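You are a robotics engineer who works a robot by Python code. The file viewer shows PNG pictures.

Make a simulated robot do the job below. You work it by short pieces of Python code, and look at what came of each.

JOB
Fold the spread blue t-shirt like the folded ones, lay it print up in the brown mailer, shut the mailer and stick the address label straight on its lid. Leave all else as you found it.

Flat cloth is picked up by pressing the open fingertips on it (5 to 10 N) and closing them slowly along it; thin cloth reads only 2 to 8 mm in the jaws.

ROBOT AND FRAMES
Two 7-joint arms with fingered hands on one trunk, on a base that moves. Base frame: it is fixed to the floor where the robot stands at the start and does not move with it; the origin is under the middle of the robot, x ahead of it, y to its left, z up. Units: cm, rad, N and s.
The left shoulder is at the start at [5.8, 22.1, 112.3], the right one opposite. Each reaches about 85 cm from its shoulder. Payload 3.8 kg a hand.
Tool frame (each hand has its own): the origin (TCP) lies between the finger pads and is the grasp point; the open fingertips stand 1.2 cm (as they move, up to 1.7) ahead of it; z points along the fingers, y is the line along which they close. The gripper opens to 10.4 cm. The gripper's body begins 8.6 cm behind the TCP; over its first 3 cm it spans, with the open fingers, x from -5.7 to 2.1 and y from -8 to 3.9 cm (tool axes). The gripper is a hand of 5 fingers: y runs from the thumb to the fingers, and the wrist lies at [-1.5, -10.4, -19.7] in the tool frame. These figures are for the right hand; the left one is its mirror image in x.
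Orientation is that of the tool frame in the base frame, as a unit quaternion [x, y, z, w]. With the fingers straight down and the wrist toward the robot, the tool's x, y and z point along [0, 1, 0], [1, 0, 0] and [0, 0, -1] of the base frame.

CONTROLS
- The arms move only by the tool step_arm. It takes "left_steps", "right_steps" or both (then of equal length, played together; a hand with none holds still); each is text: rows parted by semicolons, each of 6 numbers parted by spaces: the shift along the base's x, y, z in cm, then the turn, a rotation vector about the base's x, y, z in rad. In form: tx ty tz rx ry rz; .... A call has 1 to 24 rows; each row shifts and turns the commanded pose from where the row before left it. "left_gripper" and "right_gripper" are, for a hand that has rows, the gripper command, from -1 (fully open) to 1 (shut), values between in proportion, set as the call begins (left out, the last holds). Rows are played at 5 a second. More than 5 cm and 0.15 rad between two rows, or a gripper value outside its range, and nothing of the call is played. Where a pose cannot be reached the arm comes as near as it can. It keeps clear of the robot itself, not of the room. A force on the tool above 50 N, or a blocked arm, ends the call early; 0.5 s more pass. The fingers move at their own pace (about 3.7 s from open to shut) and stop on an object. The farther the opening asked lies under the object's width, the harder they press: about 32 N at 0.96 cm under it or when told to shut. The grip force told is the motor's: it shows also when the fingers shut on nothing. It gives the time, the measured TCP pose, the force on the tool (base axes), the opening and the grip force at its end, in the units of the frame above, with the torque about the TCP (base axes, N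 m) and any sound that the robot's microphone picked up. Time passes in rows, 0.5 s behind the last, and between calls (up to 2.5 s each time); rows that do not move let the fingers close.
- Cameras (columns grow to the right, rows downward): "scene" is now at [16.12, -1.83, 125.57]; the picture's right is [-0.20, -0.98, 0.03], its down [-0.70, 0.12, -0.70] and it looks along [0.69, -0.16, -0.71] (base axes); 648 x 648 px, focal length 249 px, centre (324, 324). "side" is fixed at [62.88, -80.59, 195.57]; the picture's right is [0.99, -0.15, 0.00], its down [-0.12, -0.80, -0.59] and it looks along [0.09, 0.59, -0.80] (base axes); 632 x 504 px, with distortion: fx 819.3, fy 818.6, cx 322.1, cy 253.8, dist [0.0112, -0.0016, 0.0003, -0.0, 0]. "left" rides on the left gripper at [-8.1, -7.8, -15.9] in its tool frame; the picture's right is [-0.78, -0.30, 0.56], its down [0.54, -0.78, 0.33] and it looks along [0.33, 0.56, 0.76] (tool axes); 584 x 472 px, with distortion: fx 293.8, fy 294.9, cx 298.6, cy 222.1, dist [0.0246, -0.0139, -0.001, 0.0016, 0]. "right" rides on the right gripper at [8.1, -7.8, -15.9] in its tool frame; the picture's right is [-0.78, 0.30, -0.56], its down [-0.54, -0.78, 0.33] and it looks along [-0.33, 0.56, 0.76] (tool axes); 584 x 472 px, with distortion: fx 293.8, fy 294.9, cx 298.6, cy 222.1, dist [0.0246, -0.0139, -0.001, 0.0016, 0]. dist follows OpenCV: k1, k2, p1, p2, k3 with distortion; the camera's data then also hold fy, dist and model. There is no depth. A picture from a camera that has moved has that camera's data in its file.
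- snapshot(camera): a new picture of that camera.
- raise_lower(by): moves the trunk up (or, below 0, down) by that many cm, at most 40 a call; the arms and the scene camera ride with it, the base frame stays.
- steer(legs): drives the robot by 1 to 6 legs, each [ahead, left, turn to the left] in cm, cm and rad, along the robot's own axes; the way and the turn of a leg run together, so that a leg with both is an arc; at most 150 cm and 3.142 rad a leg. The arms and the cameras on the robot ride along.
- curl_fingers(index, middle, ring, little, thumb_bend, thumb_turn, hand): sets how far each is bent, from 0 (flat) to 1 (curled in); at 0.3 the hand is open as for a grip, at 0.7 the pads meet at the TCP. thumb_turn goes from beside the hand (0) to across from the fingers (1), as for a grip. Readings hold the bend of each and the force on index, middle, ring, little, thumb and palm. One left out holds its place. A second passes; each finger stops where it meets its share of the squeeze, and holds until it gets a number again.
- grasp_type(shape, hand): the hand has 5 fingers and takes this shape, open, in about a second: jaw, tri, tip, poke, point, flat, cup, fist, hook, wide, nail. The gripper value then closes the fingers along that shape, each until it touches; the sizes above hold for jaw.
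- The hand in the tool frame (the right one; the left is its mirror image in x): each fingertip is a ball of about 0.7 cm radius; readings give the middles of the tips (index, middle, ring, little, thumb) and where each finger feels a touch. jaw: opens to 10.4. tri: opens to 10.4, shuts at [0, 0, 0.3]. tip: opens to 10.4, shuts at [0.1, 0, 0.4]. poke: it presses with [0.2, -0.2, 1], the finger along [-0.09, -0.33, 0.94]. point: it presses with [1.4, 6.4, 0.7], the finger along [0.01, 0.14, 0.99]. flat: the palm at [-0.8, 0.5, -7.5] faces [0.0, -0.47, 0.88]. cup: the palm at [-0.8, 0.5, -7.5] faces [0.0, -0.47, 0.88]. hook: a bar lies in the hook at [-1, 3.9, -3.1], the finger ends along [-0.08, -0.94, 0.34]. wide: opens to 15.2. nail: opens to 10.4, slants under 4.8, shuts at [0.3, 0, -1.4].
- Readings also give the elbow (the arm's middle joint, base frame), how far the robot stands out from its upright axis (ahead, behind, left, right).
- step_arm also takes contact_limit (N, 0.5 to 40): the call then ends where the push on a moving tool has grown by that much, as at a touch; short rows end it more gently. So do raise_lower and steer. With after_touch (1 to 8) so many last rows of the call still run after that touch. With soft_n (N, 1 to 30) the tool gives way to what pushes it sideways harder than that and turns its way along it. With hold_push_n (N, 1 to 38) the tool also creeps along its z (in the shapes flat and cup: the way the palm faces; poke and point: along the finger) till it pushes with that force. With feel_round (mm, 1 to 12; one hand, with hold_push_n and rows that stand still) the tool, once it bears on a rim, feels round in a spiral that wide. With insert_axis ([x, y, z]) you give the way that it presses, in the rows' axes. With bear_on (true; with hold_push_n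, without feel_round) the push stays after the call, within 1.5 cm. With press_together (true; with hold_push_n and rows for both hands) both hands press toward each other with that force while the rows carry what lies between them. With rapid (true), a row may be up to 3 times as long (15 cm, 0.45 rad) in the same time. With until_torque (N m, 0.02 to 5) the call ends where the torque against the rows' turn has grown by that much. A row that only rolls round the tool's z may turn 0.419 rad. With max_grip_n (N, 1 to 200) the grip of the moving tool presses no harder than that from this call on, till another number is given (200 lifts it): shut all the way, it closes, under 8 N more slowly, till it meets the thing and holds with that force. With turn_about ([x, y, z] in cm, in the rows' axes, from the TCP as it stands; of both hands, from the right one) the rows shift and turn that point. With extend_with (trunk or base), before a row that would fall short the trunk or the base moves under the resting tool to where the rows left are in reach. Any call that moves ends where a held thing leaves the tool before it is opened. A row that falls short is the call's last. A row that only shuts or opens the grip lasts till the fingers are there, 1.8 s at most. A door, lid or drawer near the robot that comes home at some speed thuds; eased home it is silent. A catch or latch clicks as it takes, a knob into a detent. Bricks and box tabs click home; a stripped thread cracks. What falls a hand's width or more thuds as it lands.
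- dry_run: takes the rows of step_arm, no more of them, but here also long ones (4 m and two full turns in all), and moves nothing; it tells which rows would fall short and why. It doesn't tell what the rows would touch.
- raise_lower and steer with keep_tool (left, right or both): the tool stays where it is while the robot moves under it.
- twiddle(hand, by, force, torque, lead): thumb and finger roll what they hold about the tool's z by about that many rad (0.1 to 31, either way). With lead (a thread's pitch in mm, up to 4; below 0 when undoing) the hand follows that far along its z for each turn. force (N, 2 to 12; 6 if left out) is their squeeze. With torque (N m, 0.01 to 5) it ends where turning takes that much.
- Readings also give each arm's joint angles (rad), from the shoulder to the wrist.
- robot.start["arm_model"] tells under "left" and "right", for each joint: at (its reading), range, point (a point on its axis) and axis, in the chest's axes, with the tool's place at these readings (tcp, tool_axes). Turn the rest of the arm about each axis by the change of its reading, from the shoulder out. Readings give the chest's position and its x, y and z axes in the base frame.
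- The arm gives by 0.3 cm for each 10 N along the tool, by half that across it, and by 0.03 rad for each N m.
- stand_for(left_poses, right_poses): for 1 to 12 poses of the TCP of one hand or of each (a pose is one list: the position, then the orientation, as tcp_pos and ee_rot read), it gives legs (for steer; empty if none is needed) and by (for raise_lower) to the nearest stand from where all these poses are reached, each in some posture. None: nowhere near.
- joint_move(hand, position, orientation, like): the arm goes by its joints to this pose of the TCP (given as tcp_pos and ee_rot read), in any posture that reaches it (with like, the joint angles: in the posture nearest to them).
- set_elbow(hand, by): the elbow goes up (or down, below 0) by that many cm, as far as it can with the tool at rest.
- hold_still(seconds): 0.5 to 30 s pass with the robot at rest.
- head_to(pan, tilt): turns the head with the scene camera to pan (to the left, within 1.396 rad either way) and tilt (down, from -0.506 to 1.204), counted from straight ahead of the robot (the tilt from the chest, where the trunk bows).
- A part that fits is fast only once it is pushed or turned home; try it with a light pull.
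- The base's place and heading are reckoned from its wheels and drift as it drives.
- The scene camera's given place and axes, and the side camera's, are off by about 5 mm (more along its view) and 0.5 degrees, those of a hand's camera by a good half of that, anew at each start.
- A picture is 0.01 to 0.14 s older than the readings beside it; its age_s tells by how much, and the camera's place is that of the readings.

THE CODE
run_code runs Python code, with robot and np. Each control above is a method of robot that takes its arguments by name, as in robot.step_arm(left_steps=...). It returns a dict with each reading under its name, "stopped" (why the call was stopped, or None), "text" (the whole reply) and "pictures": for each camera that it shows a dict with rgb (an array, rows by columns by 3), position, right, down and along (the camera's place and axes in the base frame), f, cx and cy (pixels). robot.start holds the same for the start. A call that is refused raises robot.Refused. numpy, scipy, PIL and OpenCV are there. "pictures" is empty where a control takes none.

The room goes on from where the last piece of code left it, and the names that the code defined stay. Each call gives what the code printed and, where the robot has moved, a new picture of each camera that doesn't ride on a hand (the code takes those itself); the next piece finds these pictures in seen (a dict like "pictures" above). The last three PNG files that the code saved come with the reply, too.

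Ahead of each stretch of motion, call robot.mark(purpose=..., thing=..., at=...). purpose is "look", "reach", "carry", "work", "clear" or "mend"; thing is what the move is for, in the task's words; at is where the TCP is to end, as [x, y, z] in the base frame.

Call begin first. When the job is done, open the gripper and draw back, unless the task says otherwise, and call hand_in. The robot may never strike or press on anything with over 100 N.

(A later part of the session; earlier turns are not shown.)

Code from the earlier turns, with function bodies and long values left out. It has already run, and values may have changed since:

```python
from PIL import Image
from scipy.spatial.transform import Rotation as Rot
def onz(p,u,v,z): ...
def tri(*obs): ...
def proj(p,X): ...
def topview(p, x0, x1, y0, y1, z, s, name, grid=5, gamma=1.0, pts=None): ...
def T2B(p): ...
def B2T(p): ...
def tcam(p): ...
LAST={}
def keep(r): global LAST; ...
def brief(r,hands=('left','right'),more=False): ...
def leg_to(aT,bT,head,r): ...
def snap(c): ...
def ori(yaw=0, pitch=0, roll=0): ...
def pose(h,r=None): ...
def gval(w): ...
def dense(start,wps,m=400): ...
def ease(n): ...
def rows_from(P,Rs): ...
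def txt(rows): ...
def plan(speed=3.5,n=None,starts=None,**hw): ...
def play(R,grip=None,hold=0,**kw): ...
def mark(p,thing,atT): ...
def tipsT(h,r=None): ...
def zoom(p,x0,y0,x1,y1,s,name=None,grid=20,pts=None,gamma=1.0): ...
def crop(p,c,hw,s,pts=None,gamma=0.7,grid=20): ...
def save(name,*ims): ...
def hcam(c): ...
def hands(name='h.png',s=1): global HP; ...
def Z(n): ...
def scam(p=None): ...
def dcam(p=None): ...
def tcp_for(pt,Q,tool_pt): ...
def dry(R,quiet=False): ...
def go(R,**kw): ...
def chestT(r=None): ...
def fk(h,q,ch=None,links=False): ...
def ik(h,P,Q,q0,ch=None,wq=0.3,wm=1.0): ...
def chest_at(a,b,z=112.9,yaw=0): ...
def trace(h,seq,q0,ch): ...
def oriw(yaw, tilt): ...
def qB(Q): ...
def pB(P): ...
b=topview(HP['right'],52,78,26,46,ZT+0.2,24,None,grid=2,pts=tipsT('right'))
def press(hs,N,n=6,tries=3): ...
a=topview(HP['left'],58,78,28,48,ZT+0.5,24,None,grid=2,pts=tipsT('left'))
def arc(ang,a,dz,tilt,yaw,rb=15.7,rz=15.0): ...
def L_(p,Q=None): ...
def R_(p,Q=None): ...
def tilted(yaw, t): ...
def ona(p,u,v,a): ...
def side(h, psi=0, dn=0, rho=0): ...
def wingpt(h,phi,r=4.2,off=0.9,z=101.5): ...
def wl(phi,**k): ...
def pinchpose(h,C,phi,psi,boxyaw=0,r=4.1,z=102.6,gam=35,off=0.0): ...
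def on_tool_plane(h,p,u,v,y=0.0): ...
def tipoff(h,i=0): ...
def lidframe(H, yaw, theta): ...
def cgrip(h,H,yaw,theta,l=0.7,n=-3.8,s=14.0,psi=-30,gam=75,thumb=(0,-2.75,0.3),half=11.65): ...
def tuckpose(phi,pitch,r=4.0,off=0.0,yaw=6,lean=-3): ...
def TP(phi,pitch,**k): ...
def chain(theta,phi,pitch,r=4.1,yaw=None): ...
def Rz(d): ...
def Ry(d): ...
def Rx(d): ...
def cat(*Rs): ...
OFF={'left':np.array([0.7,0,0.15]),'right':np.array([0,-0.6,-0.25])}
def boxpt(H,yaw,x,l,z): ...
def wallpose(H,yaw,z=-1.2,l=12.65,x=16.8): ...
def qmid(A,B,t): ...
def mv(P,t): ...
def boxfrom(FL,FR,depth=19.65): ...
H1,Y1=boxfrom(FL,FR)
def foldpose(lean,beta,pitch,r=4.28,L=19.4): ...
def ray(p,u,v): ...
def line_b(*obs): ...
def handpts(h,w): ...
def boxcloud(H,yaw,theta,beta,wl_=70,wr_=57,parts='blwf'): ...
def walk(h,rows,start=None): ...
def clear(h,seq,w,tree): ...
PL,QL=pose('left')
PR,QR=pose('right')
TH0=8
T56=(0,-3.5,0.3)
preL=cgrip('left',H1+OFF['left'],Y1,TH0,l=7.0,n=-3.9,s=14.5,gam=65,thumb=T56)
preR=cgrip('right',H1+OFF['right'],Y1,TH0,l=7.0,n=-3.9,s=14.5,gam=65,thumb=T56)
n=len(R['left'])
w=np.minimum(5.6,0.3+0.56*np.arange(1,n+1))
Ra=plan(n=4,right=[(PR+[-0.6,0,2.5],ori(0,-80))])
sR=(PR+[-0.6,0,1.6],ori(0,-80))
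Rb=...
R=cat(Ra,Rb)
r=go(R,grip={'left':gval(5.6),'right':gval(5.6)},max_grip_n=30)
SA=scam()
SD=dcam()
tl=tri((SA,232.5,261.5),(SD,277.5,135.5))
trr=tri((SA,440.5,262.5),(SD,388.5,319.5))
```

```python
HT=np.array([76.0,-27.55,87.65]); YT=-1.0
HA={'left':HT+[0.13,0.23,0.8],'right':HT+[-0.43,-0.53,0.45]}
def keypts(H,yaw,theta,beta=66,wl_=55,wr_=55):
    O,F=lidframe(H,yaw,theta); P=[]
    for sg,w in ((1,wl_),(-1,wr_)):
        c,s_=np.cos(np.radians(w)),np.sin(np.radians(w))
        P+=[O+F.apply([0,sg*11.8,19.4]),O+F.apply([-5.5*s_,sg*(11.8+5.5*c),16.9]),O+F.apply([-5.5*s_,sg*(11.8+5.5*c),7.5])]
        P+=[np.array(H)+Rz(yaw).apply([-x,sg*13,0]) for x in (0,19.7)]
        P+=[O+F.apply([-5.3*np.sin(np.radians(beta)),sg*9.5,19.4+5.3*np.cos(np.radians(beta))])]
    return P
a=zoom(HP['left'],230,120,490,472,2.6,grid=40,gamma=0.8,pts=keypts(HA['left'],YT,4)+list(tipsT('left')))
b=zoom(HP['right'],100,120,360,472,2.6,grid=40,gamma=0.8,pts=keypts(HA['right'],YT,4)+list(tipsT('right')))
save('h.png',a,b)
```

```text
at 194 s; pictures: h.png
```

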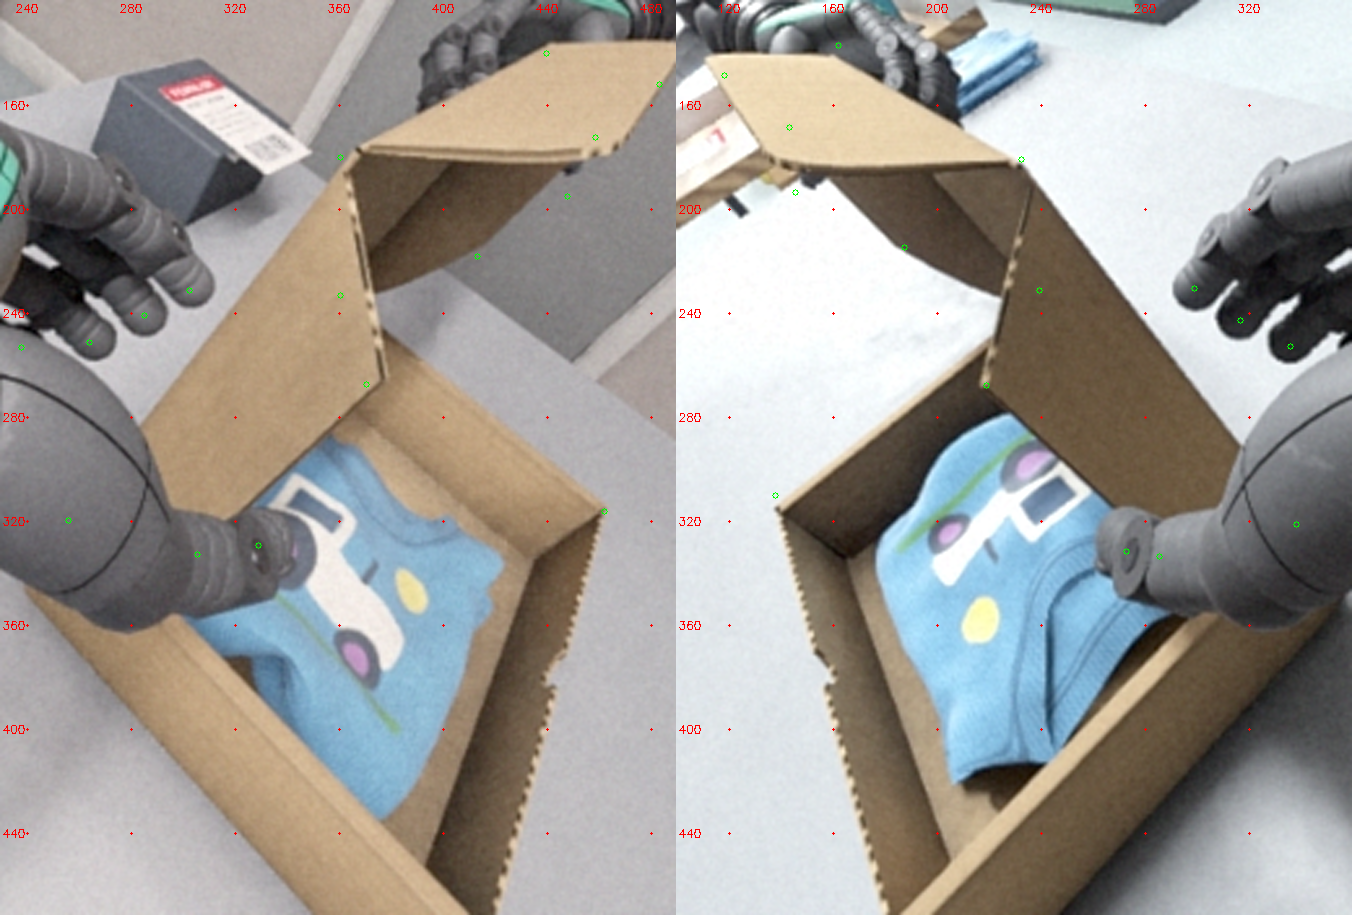

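```python
T42=(0,-2.8,0.3); SG=15.2
def cg(h,theta,l=0.55,n=-3.9,s=SG,thumb=T42,gam=65,dz=0):
    P,Q=cgrip(h,HA[h],YT,theta,l=l,n=n,s=s,gam=gam,thumb=thumb); return (P+[0,0,dz],Q)
Ra=plan(n=5,**{h:[cg(h,4,l=2.9,n=-3.7,thumb=T56)] for h in HA})
st={h:cg(h,4,l=2.9,n=-3.7,thumb=T56) for h in HA}
Rb=plan(n=6,starts=st,**{h:[cg(h,4)] for h in HA})
Rc=plan(n=14,starts={h:cg(h,4) for h in HA},**{h:[cg(h,t) for t in (15,25,35,45,55,66)] for h in HA})
dry(cat(Ra,Rb,Rc))
mark('work','mailer side wings',cg('right',4)[0])
r=go(Ra)
r=go(plan(n=6,**{h:[cg(h,4)] for h in HA}),grip={h:gval(4.2) for h in HA}); brief(r)
SA=scam(); SD=dcam(); hands('h.png')
zoom(SA,200,180,480,400,4,'s1.png',grid=20,gamma=0.8)
zoom(SD,220,90,460,410,3.5,'s2.png',grid=20,gamma=0.8)
```

```text
dry 25 rows: every row is in reach
t 197.4 stopped: None
  left tcpT [ 73.87 -16.12 103.69] F_T [0.1 3.9 1.1] w 5.35 gf 0.0 ff [0.0, 0.1, 0.0, 0.0, 3.4, 0.1]
  right tcpT [ 72.97 -39.19 103.26] F_T [ 0.1 -3.2  0.6] w 5.45 gf 0.1 ff [0.0, 0.0, 0.0, 0.1, 3.4, 0.0]
  > left_touch: [-, -, -, -, [-0.38, -4.55, 1.02]]
  > right_touch: [-, -, -, -, [0.28, -4.47, 1.02]]
  > left joints allow a turn about the tool's z of: [0.873, -1.745]
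  > right joints allow a turn about the tool's z of: [1.92, -1.047]
at 197 s; pictures: scene, side, h.png, s1.png, s2.png
```

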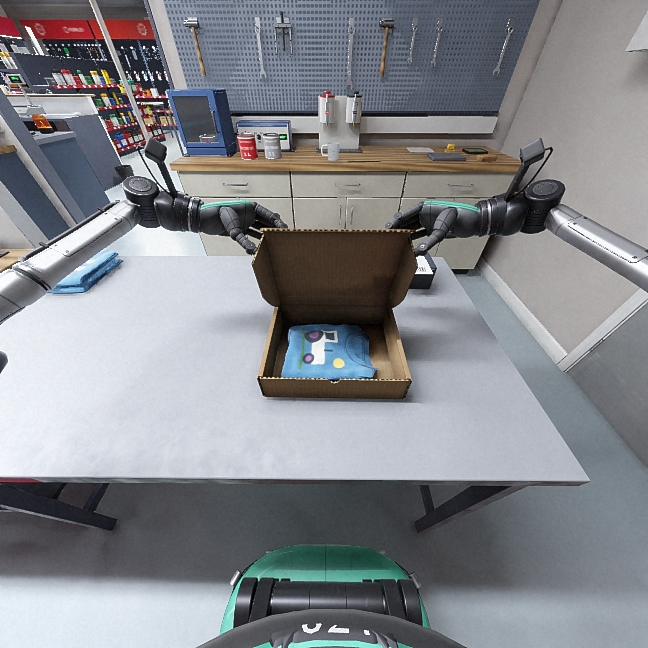

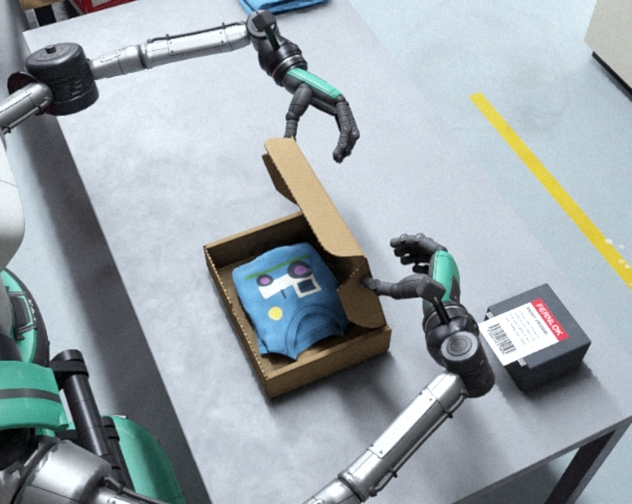

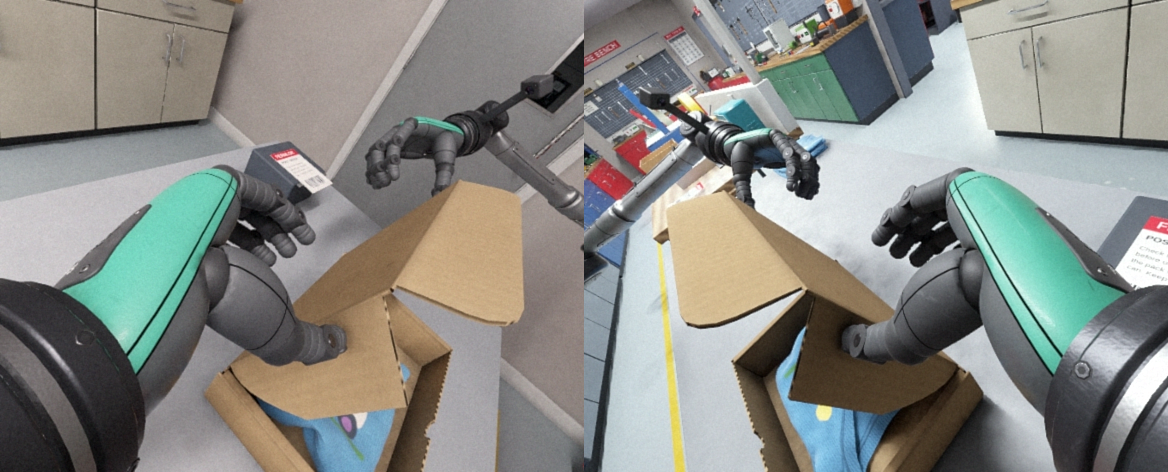

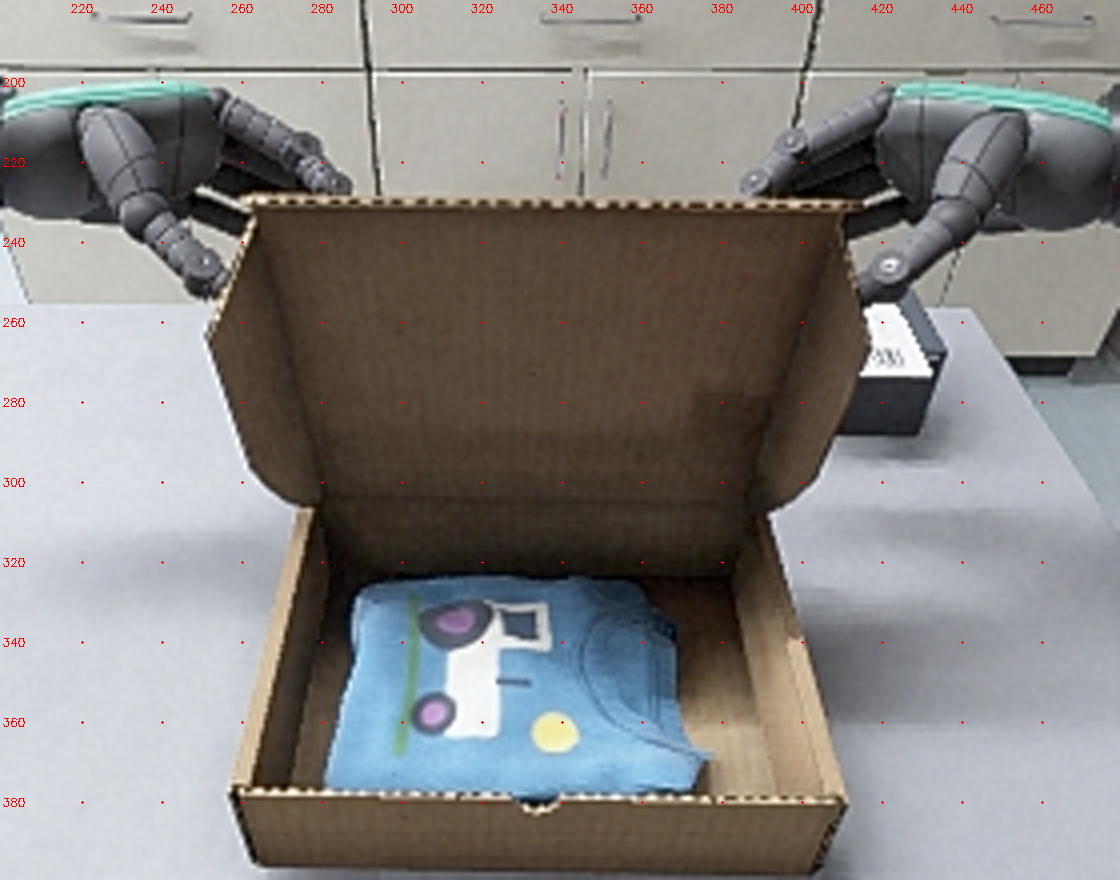

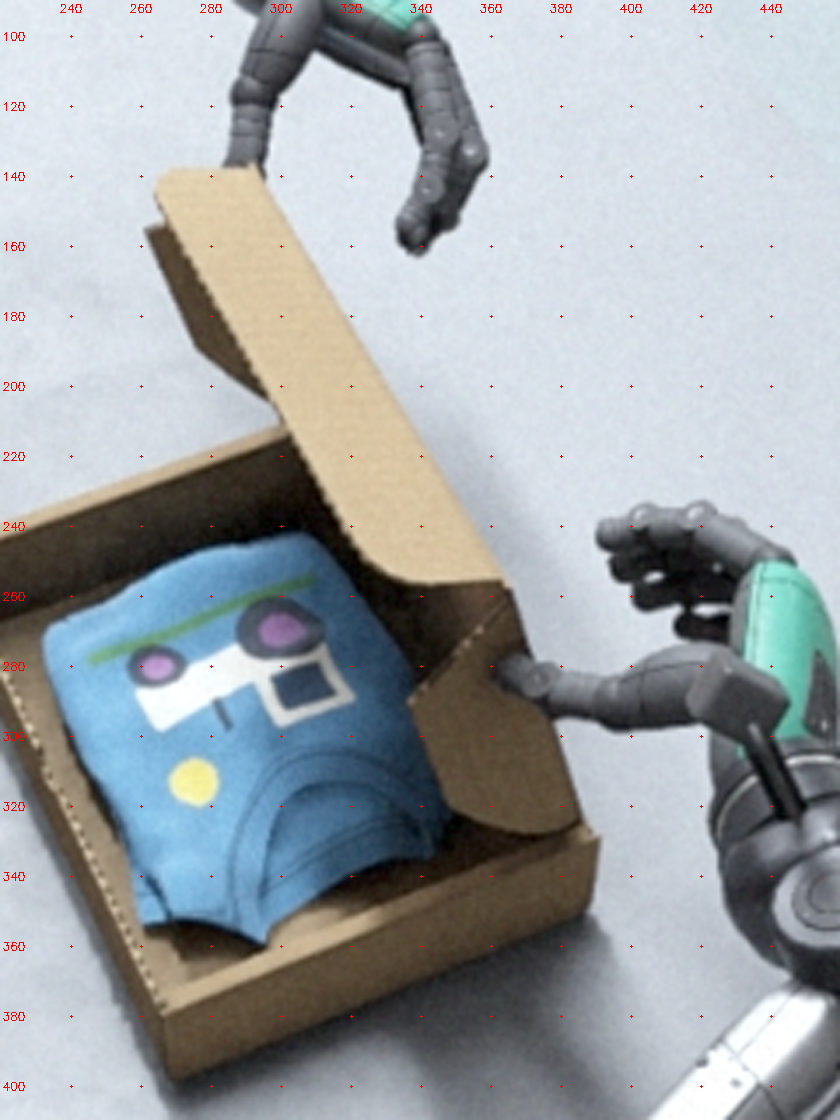

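```python
print(LAST['left_fingertips'],LAST['left_bend']); print(LAST['right_fingertips'],LAST['right_bend'])
print(tipsT('left').round(2)); print(tipsT('right').round(2))
for nm,o in dict(cL=((SA,263,231),(SD,293,137)),cR=((SA,410,232),(SD,365,258)),wL=((SA,251,263),(SD,261,155.5)),wR=((SA,417.5,265),(SD,336,290)),FR=((SA,411.5,379),(SD,267,380))).items(): print(nm,tri(*o))
print(onz(SA,257.5,376.5,87.65),onz(SA,411.5,379,87.65))
a=zoom(HP['left'],190,260,450,472,2.6,grid=40,gamma=0.8,pts=list(tipsT('left')))
b=zoom(HP['right'],140,260,400,472,2.6,grid=40,gamma=0.8,pts=list(tipsT('right')))
save('h.png',a,b)
```

```text
[[-0.62, 2.84, 0.41], [1.05, 2.84, 0.38], [2.89, 2.86, 0.07], [4.23, 3.0, -1.17], [-0.02, -4.13, 0.27]] [0.53, 0.54, 0.54, 0.54, 0.46, 1.0]
[[0.61, 2.89, 0.42], [-1.05, 2.77, 0.39], [-2.63, 2.8, -0.03], [-4.15, 3.2, -1.23], [-0.07, -4.21, 0.33]] [0.53, 0.54, 0.54, 0.54, 0.45, 1.0]
[[ 75.93 -18.14 104.23]
 [ 76.42 -17.52 102.76]
 [ 77.09 -16.64 101.26]
 [ 78.14 -15.27 100.63]
 [ 70.23 -14.19 103.34]]
[[ 75.17 -37.24 103.78]
 [ 75.52 -37.94 102.31]
 [ 76.13 -38.86 101.09]
 [ 77.37 -40.19 100.31]
 [ 69.17 -40.97 102.81]]
cL (array([ 70.14, -15.47, 106.68]), [0.25, 0.25])
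cR (array([ 69.84, -39.55, 106.6 ]), [0.15, 0.15])
wL (array([ 65.44, -13.92, 103.46]), [0.16, 0.16])
wR (array([ 65.22, -40.45, 103.24]), [0.1, 0.1])
FR (array([ 54.3 , -40.76,  87.41]), [0.08, 0.08])
[ 54.6529321  -14.24143451  87.65      ] [ 54.22515893 -40.63682576  87.65      ]
at 197 s; pictures: h.png
```

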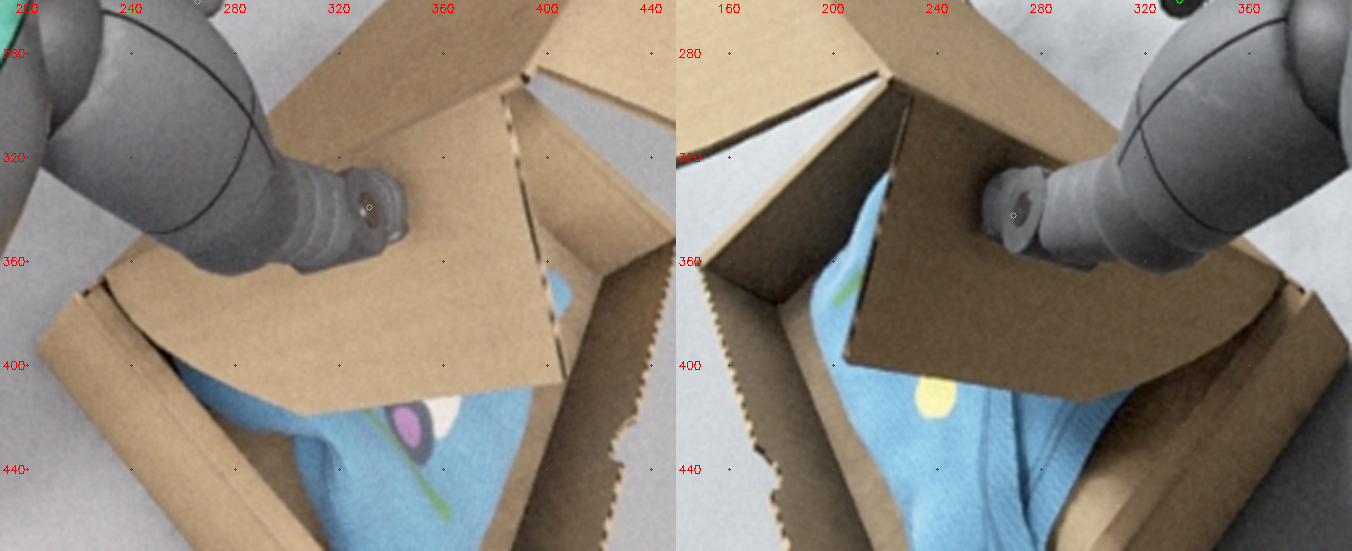

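```python
for h in HA: HA[h]=HA[h]+[-1.85,0.05,0]
HT=HT+[-1.85,0.05,0]
def inlid(h,theta,P=None):
    O,F=lidframe(HA[h],YT,theta); return F.inv().apply((tipsT(h) if P is None else P)-O).round(2)
for h in HA: print(h,inlid(h,12.3)[[0,4]])
W={}
for h,sg in (('left',1),('right',-1)):
    P,Q=pose(h); th=tipsT(h)[4]; Rr=Rz(YT)*Ry(-6)*Rz(-YT)
    W[h]=[(th+Rr.apply(P-th)+[-0.7,-sg*0.8,-0.15],Rr*Q)]
r=go(plan(n=5,**W)); brief(r)
print(LAST['left_fingertips'][4],LAST['right_fingertips'][4])
SA=scam(); SD=dcam(); hands('h.png')
zoom(SA,220,200,450,410,4,'s1.png',grid=20,gamma=0.8)
zoom(SD,190,110,430,410,3.5,'s2.png',grid=20,gamma=0.8)
```

```text
left [[ 4.82  9.15 15.1 ]
 [-1.01 13.01 15.45]]
right [[  4.92  -9.18  14.97]
 [ -1.09 -13.02  15.29]]
t 200.0 stopped: None
  left tcpT [ 73.16 -17.   103.93] F_T [0.2 3.3 0.3] w 3.83 gf 0.1 ff [0.1, 0.1, 0.0, 0.0, 3.1, 0.1]
  right tcpT [ 72.22 -38.39 103.48] F_T [ 0.4 -2.2 -0.1] w 4.03 gf 0.2 ff [0.4, 0.1, 0.0, 0.0, 2.7, 0.0]
  > left_touch: [-, -, -, -, [-0.52, -2.34, 0.99]]
  > right_touch: [[0.75, 2.25, 0.59], -, -, -, [0.22, -2.13, 0.62]]
  > left joints allow a turn about the tool's z of: [0.873, -2.094]
  > right joints allow a turn about the tool's z of: [2.094, -1.047]
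[-0.21, -2.41, 0.31] [0.17, -2.61, 0.3]
at 200 s; pictures: scene, side, h.png, s1.png, s2.png
```

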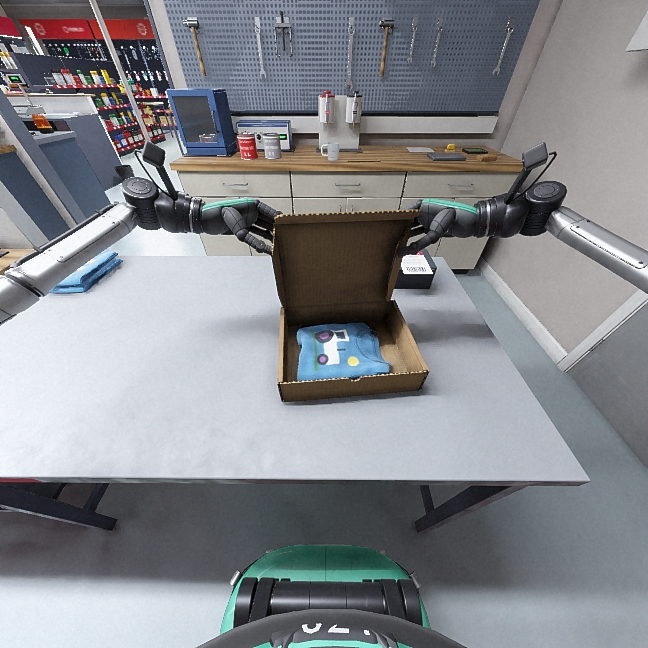

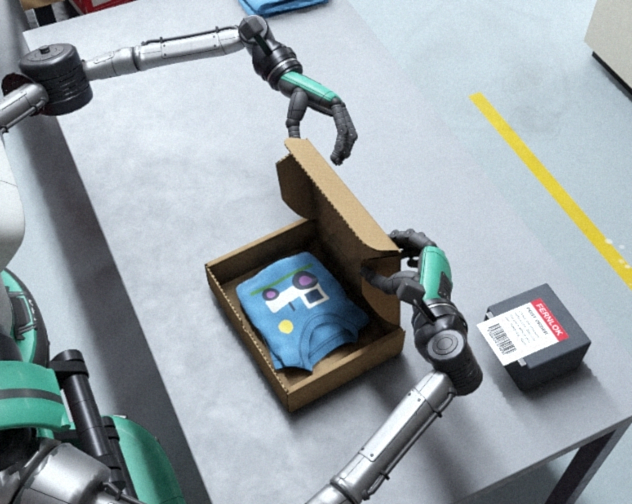

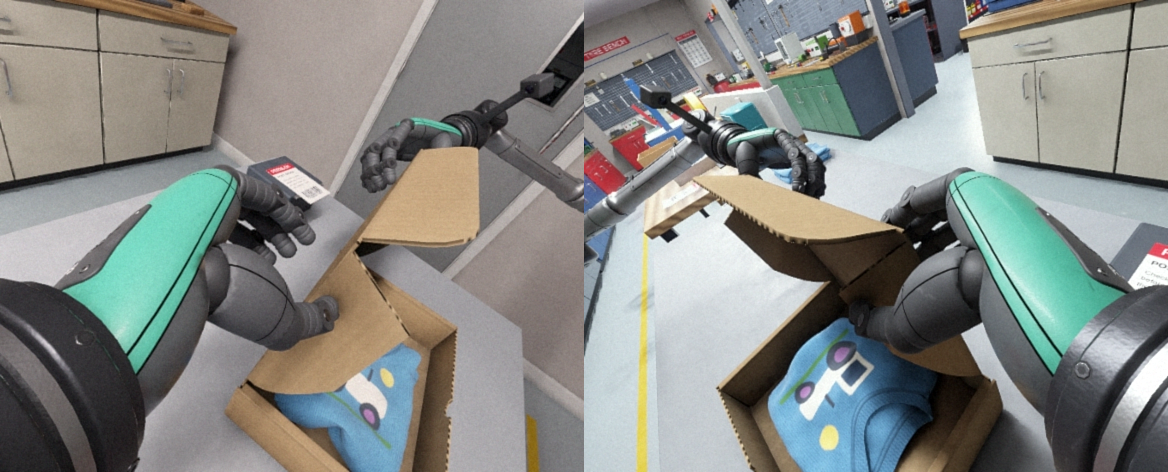

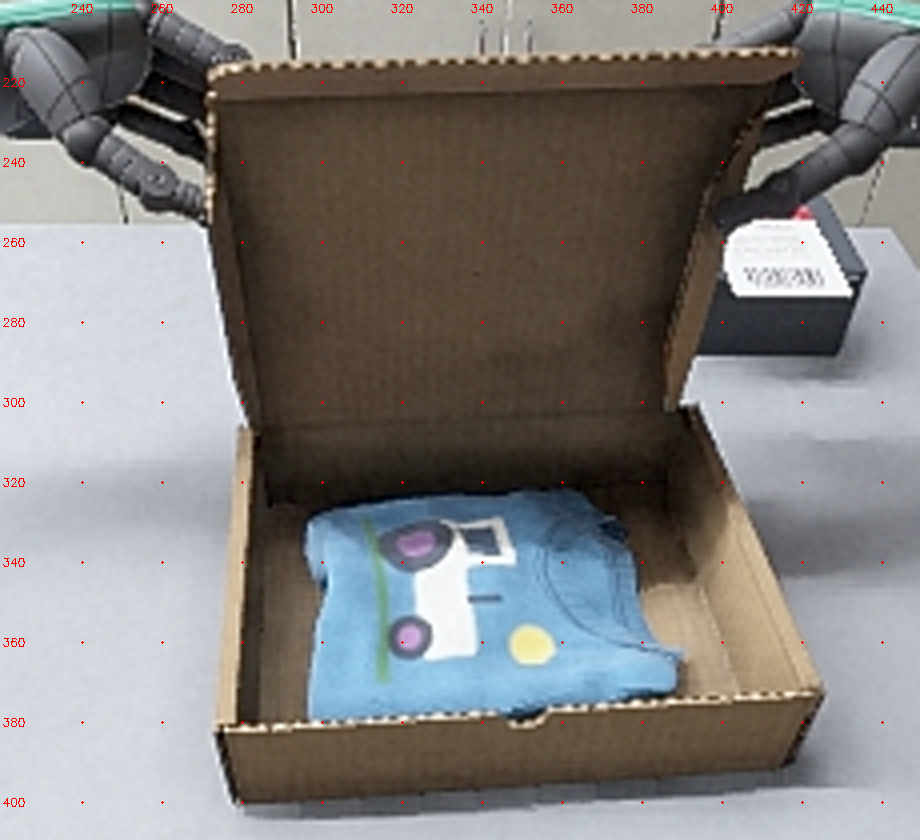

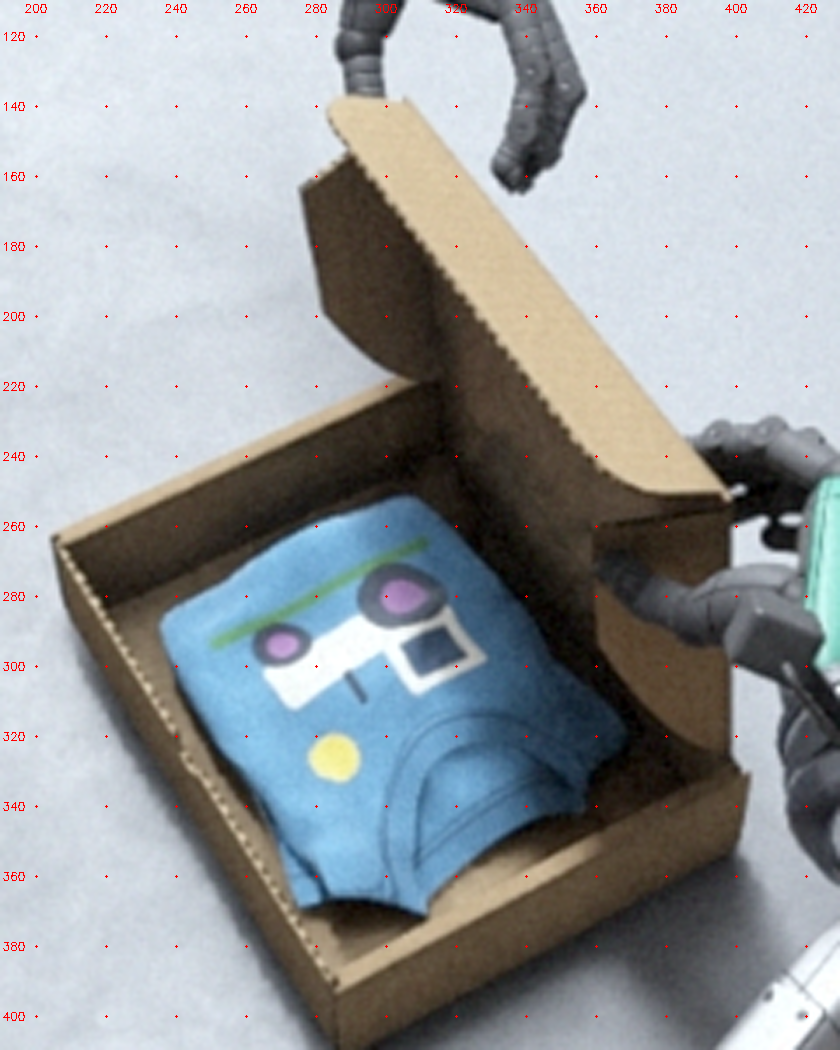

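```python
for nm,o in dict(cL=((SA,272.5,224),(SD,305.5,138)),cR=((SA,411,220.5),(SD,399,253)),wL=((SA,271,255),(SD,275.5,163.5)),wR=((SA,396.5,251),(SD,359,260)),FR=((SA,425.5,372),(SD,286,392)),FL=((SA,273.5,381.5),(SD,204.5,263))).items(): print(nm,tri(*o))
FL=onz(SA,273.5,381.5,87.65); FR=onz(SA,425.5,372,87.65); Hn,Yn=boxfrom(FL,FR); print(Hn,Yn)
DA={'left':np.array([0.13,0.23,0.8]),'right':np.array([-0.43,-0.53,0.45])}
for h in HA:
    O,F=lidframe(Hn+DA[h],Yn,3); print(h,F.inv().apply(tipsT(h)-O).round(2))
a=zoom(HP['left'],210,150,490,440,2.4,grid=40,gamma=0.8,pts=list(tipsT('left')))
b=zoom(HP['right'],140,150,420,440,2.4,grid=40,gamma=0.6,pts=list(tipsT('right')))
save('h.png',a,b)
```

```text
cL (array([ 71.52, -16.92, 107.23]), [0.24, 0.24])
cR (array([ 74.26, -40.77, 106.68]), [0.15, 0.15])
wL (array([ 66.51, -17.06, 104.27]), [0.18, 0.18])
wR (array([ 69.88, -37.81, 103.45]), [0.45, 0.45])
FR (array([ 55.98, -43.65,  87.2 ]), [0.01, 0.01])
FL (array([ 53.3 , -17.37,  87.88]), [0.23, 0.23])
[ 74.24941091 -28.80093577  87.65      ] 4.3503287431273145
left [[ 2.34  9.47 16.14]
 [ 2.95 10.04 14.69]
 [ 3.77 10.86 13.23]
 [ 4.94 12.14 12.65]
 [-1.7  12.74 15.25]]
right [[  0.77  -7.19  16.04]
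 [  1.19  -7.85  14.65]
 [  1.8   -8.81  13.47]
 [  2.98 -10.23  12.76]
 [ -3.98  -9.7   15.23]]
at 200 s; pictures: h.png
```

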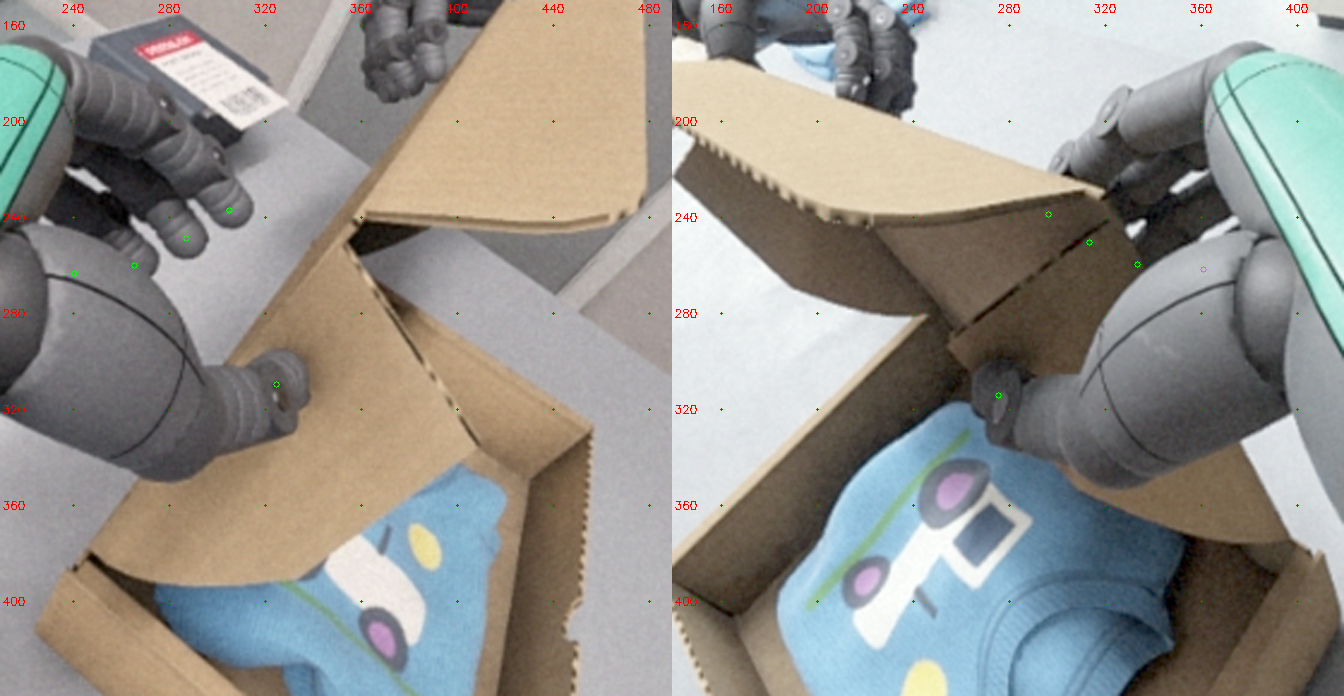

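```python
Yn=5.0
def swing(h,dth,extra=(0,0,0),H=None,yaw=None,start=None):
    P,Q=start or pose(h); O=(Hn if H is None else H)+DA[h]; y=Yn if yaw is None else yaw
    Rr=Rz(y)*Ry(-dth)*Rz(-y)
    return (O+Rr.apply(P-O)+np.array(extra),Rr*Q)
ex={'left':np.array([0,-0.1,-0.45]),'right':np.array([0,-0.25,-0.1])}
W={h:[swing(h,27*t,ex[h]*min(1,2*t)) for t in (0.33,0.66,1)] for h in HA}
mark('work','mailer lid',swing('right',63)[0])
r=go(plan(n=8,**W)); brief(r)
SA=scam(); SD=dcam(); hands('h.png')
zoom(SA,220,200,450,410,4,'s1.png',grid=20,gamma=0.8)
zoom(SD,190,110,430,420,3.5,'s2.png',grid=20,gamma=0.8)
```

```text
t 202.2 stopped: None
  left tcpT [ 66.07 -17.78 101.75] F_T [0.5 1.2 0.7] w 4.3 gf 0.1 ff [0.0, 0.0, 0.0, 0.1, 1.5, 0.0]
  right tcpT [ 65.55 -39.13 100.67] F_T [ 0.4 -0.4  1.5] w 4.33 gf 0.0 ff [1.9, 0.1, 0.1, 0.1, 1.8, 0.1]
  > left_touch: [-, -, -, -, [-0.31, -3.33, 1.12]]
  > right_touch: [[0.66, 2.38, 0.53], -, -, -, [0.11, -2.43, 0.6]]
  > left joints allow a turn about the tool's z of: [2.443, -3.491]
  > right joints allow a turn about the tool's z of: [3.491, -2.443]
at 202 s; pictures: scene, side, h.png, s1.png, s2.png
```

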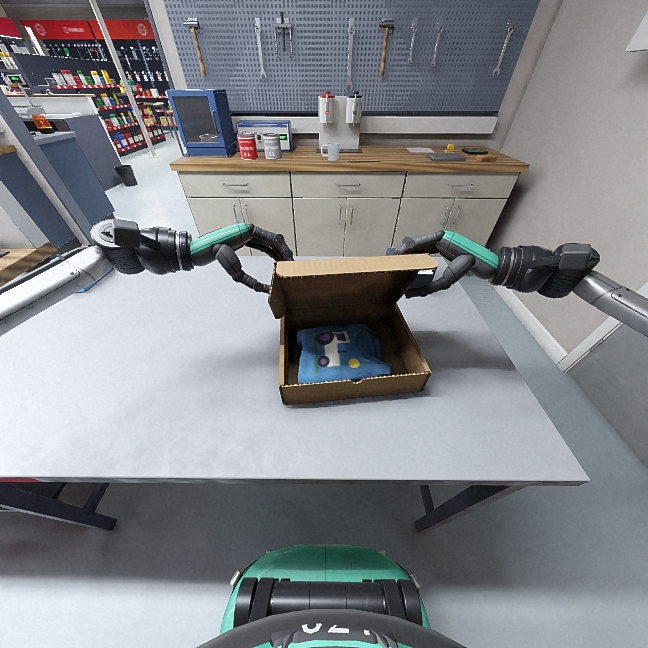

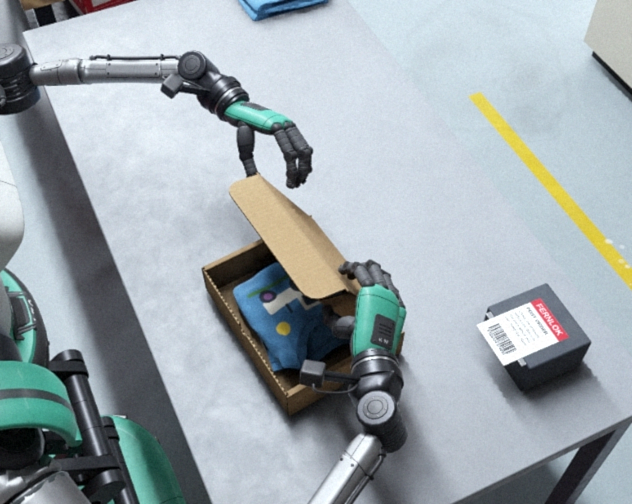

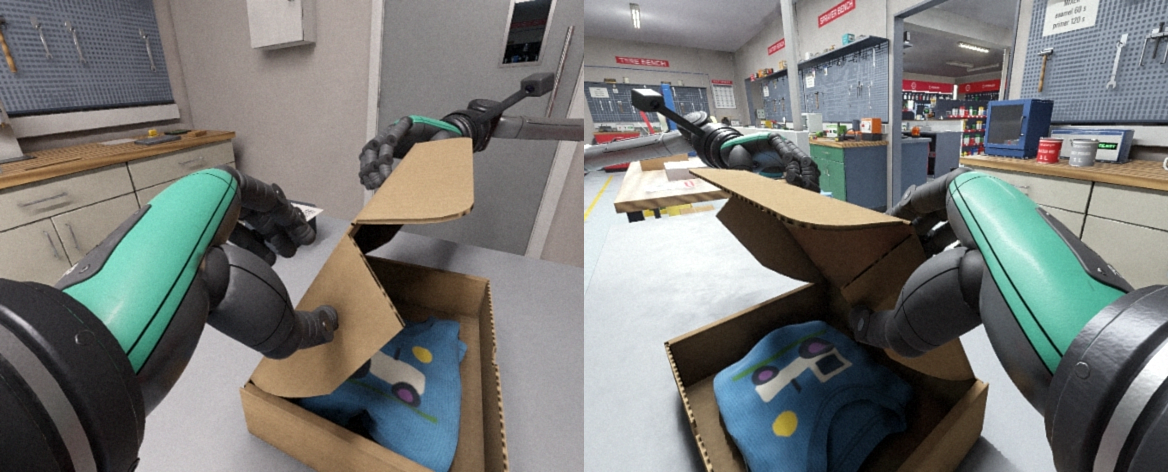

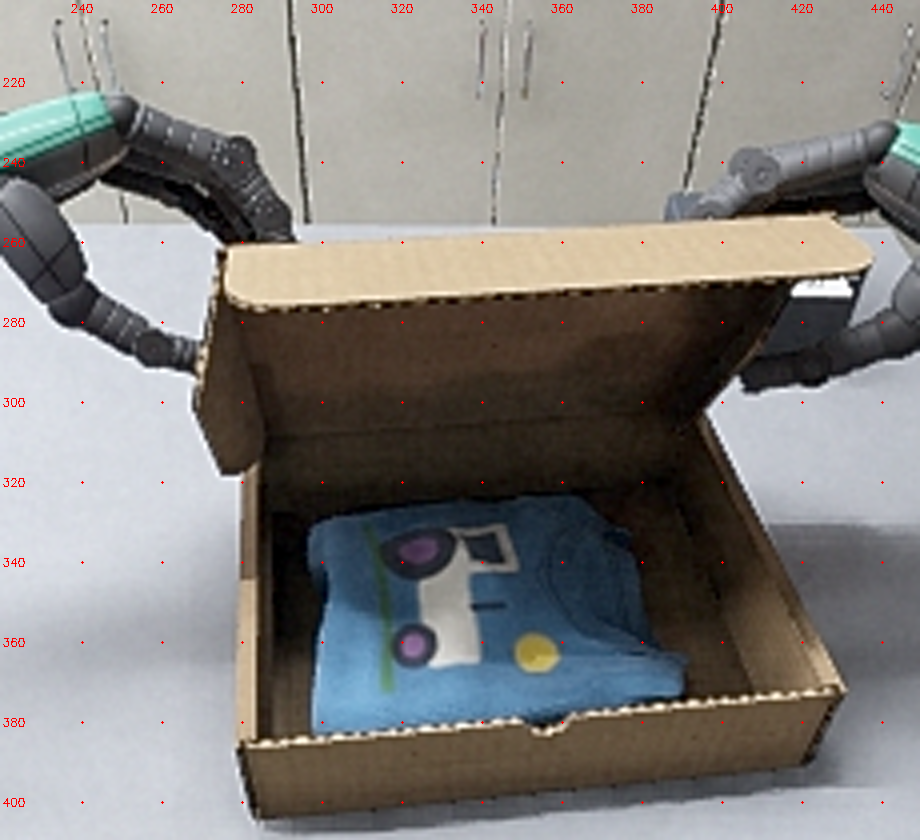

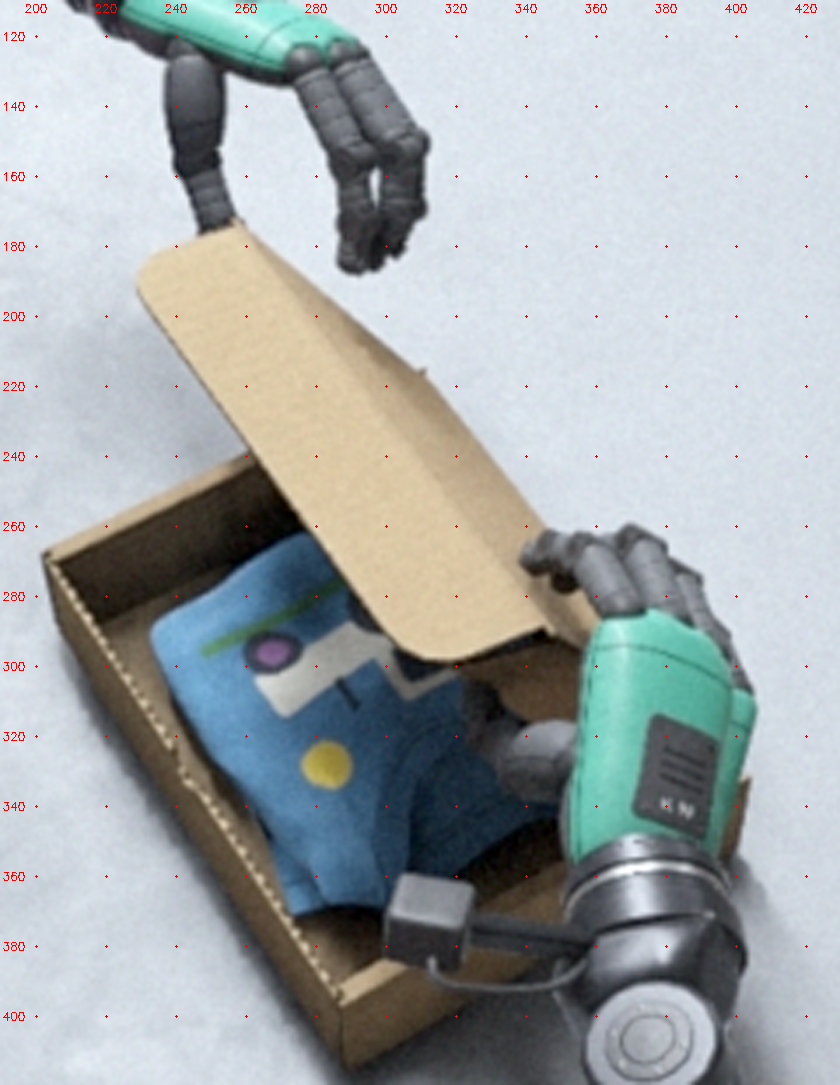

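```python
a=zoom(HP['left'],225,290,385,450,5,grid=20,gamma=0.7)
b=zoom(SA,250,250,320,340,8.9,grid=10,gamma=0.7)
save('h.png',a,b)
zoom(HP['right'],100,160,420,440,3.5,'s1.png',grid=20,gamma=0.5)
FL=onz(SA,279,385,87.65); FR=onz(SA,431,371.5,87.65); Hn,Yn=boxfrom(FL,FR); print(Hn,Yn)
for nm,o in dict(cL=((SA,274.5,262),(SD,257,173)),cR=((SA,428,253),(SD,347,290)),FR=((SA,431,371.5),(SD,287,396)),FL=((SA,279,385),(SD,202,268))).items(): print(nm,tri(*o))
for h in HA:
    O,F=lidframe(Hn+DA[h],Yn,29); print(h,F.inv().apply(tipsT(h)-O).round(2))
print(LAST['left_fingertips'][4],LAST['right_fingertips'][4])
```

```text
Traceback (most recent call last):
  File "code111", line 3, in <module>
    save('h.png',a,b)
    ~~~~^^^^^^^^^^^^^
  File "code11", line 23, in save
    def save(name,*ims): Image.fromarray(np.hstack(ims)).save(name)
                                         ~~~~~~~~~^^^^^
ValueError: all the input array dimensions except for the concatenation axis must match exactly, but along dimension 0, the array at index 0 has size 800 and the array at index 1 has size 801
at 202 s; pictures: none, as the robot has not moved
```

```python
def save(name,*ims):
    hh=max(i.shape[0] for i in ims)
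    Image.fromarray(np.hstack([np.pad(i,((0,hh-i.shape[0]),(0,0),(0,0))) for i in ims])).save(name)
save('h.png',a,b)
zoom(HP['right'],100,160,420,440,3.5,'s1.png',grid=20,gamma=0.5)
FL=onz(SA,279,385,87.65); FR=onz(SA,431,371.5,87.65); Hn,Yn=boxfrom(FL,FR); print(Hn,Yn)
for nm,o in dict(cL=((SA,274.5,262),(SD,257,173)),cR=((SA,428,253),(SD,347,290)),FR=((SA,431,371.5),(SD,287,396)),FL=((SA,279,385),(SD,202,268))).items(): print(nm,tri(*o))
for h in HA:
    O,F=lidframe(Hn+DA[h],Yn,29); print(h,F.inv().apply(tipsT(h)-O).round(2))
print(LAST['left_fingertips'][4],LAST['right_fingertips'][4])
```

```text
[ 73.86223117 -29.21841102  87.65      ] 6.0523419707459505
cL (array([ 63.13, -18.21, 104.93]), [0.17, 0.17])
cR (array([ 66.09, -41.94, 104.75]), [0.07, 0.07])
FR (array([ 55.8 , -44.46,  87.54]), [0.01, 0.01])
FL (array([ 52.52, -18.37,  88.09]), [0.14, 0.14])
left [[ 2.4   9.78 15.59]
 [ 3.05 10.32 14.15]
 [ 3.91 11.11 12.69]
 [ 5.12 12.35 12.12]
 [-1.97 13.6  14.42]]
right [[  0.79  -6.88  15.82]
 [  1.1   -7.54  14.5 ]
 [  1.69  -8.54  13.35]
 [  2.83 -10.    12.67]
 [ -4.48  -9.35  14.74]]
[-0.07, -3.05, 0.27] [0.0, -3.0, 0.36]
at 202 s; pictures: h.png, s1.png
```

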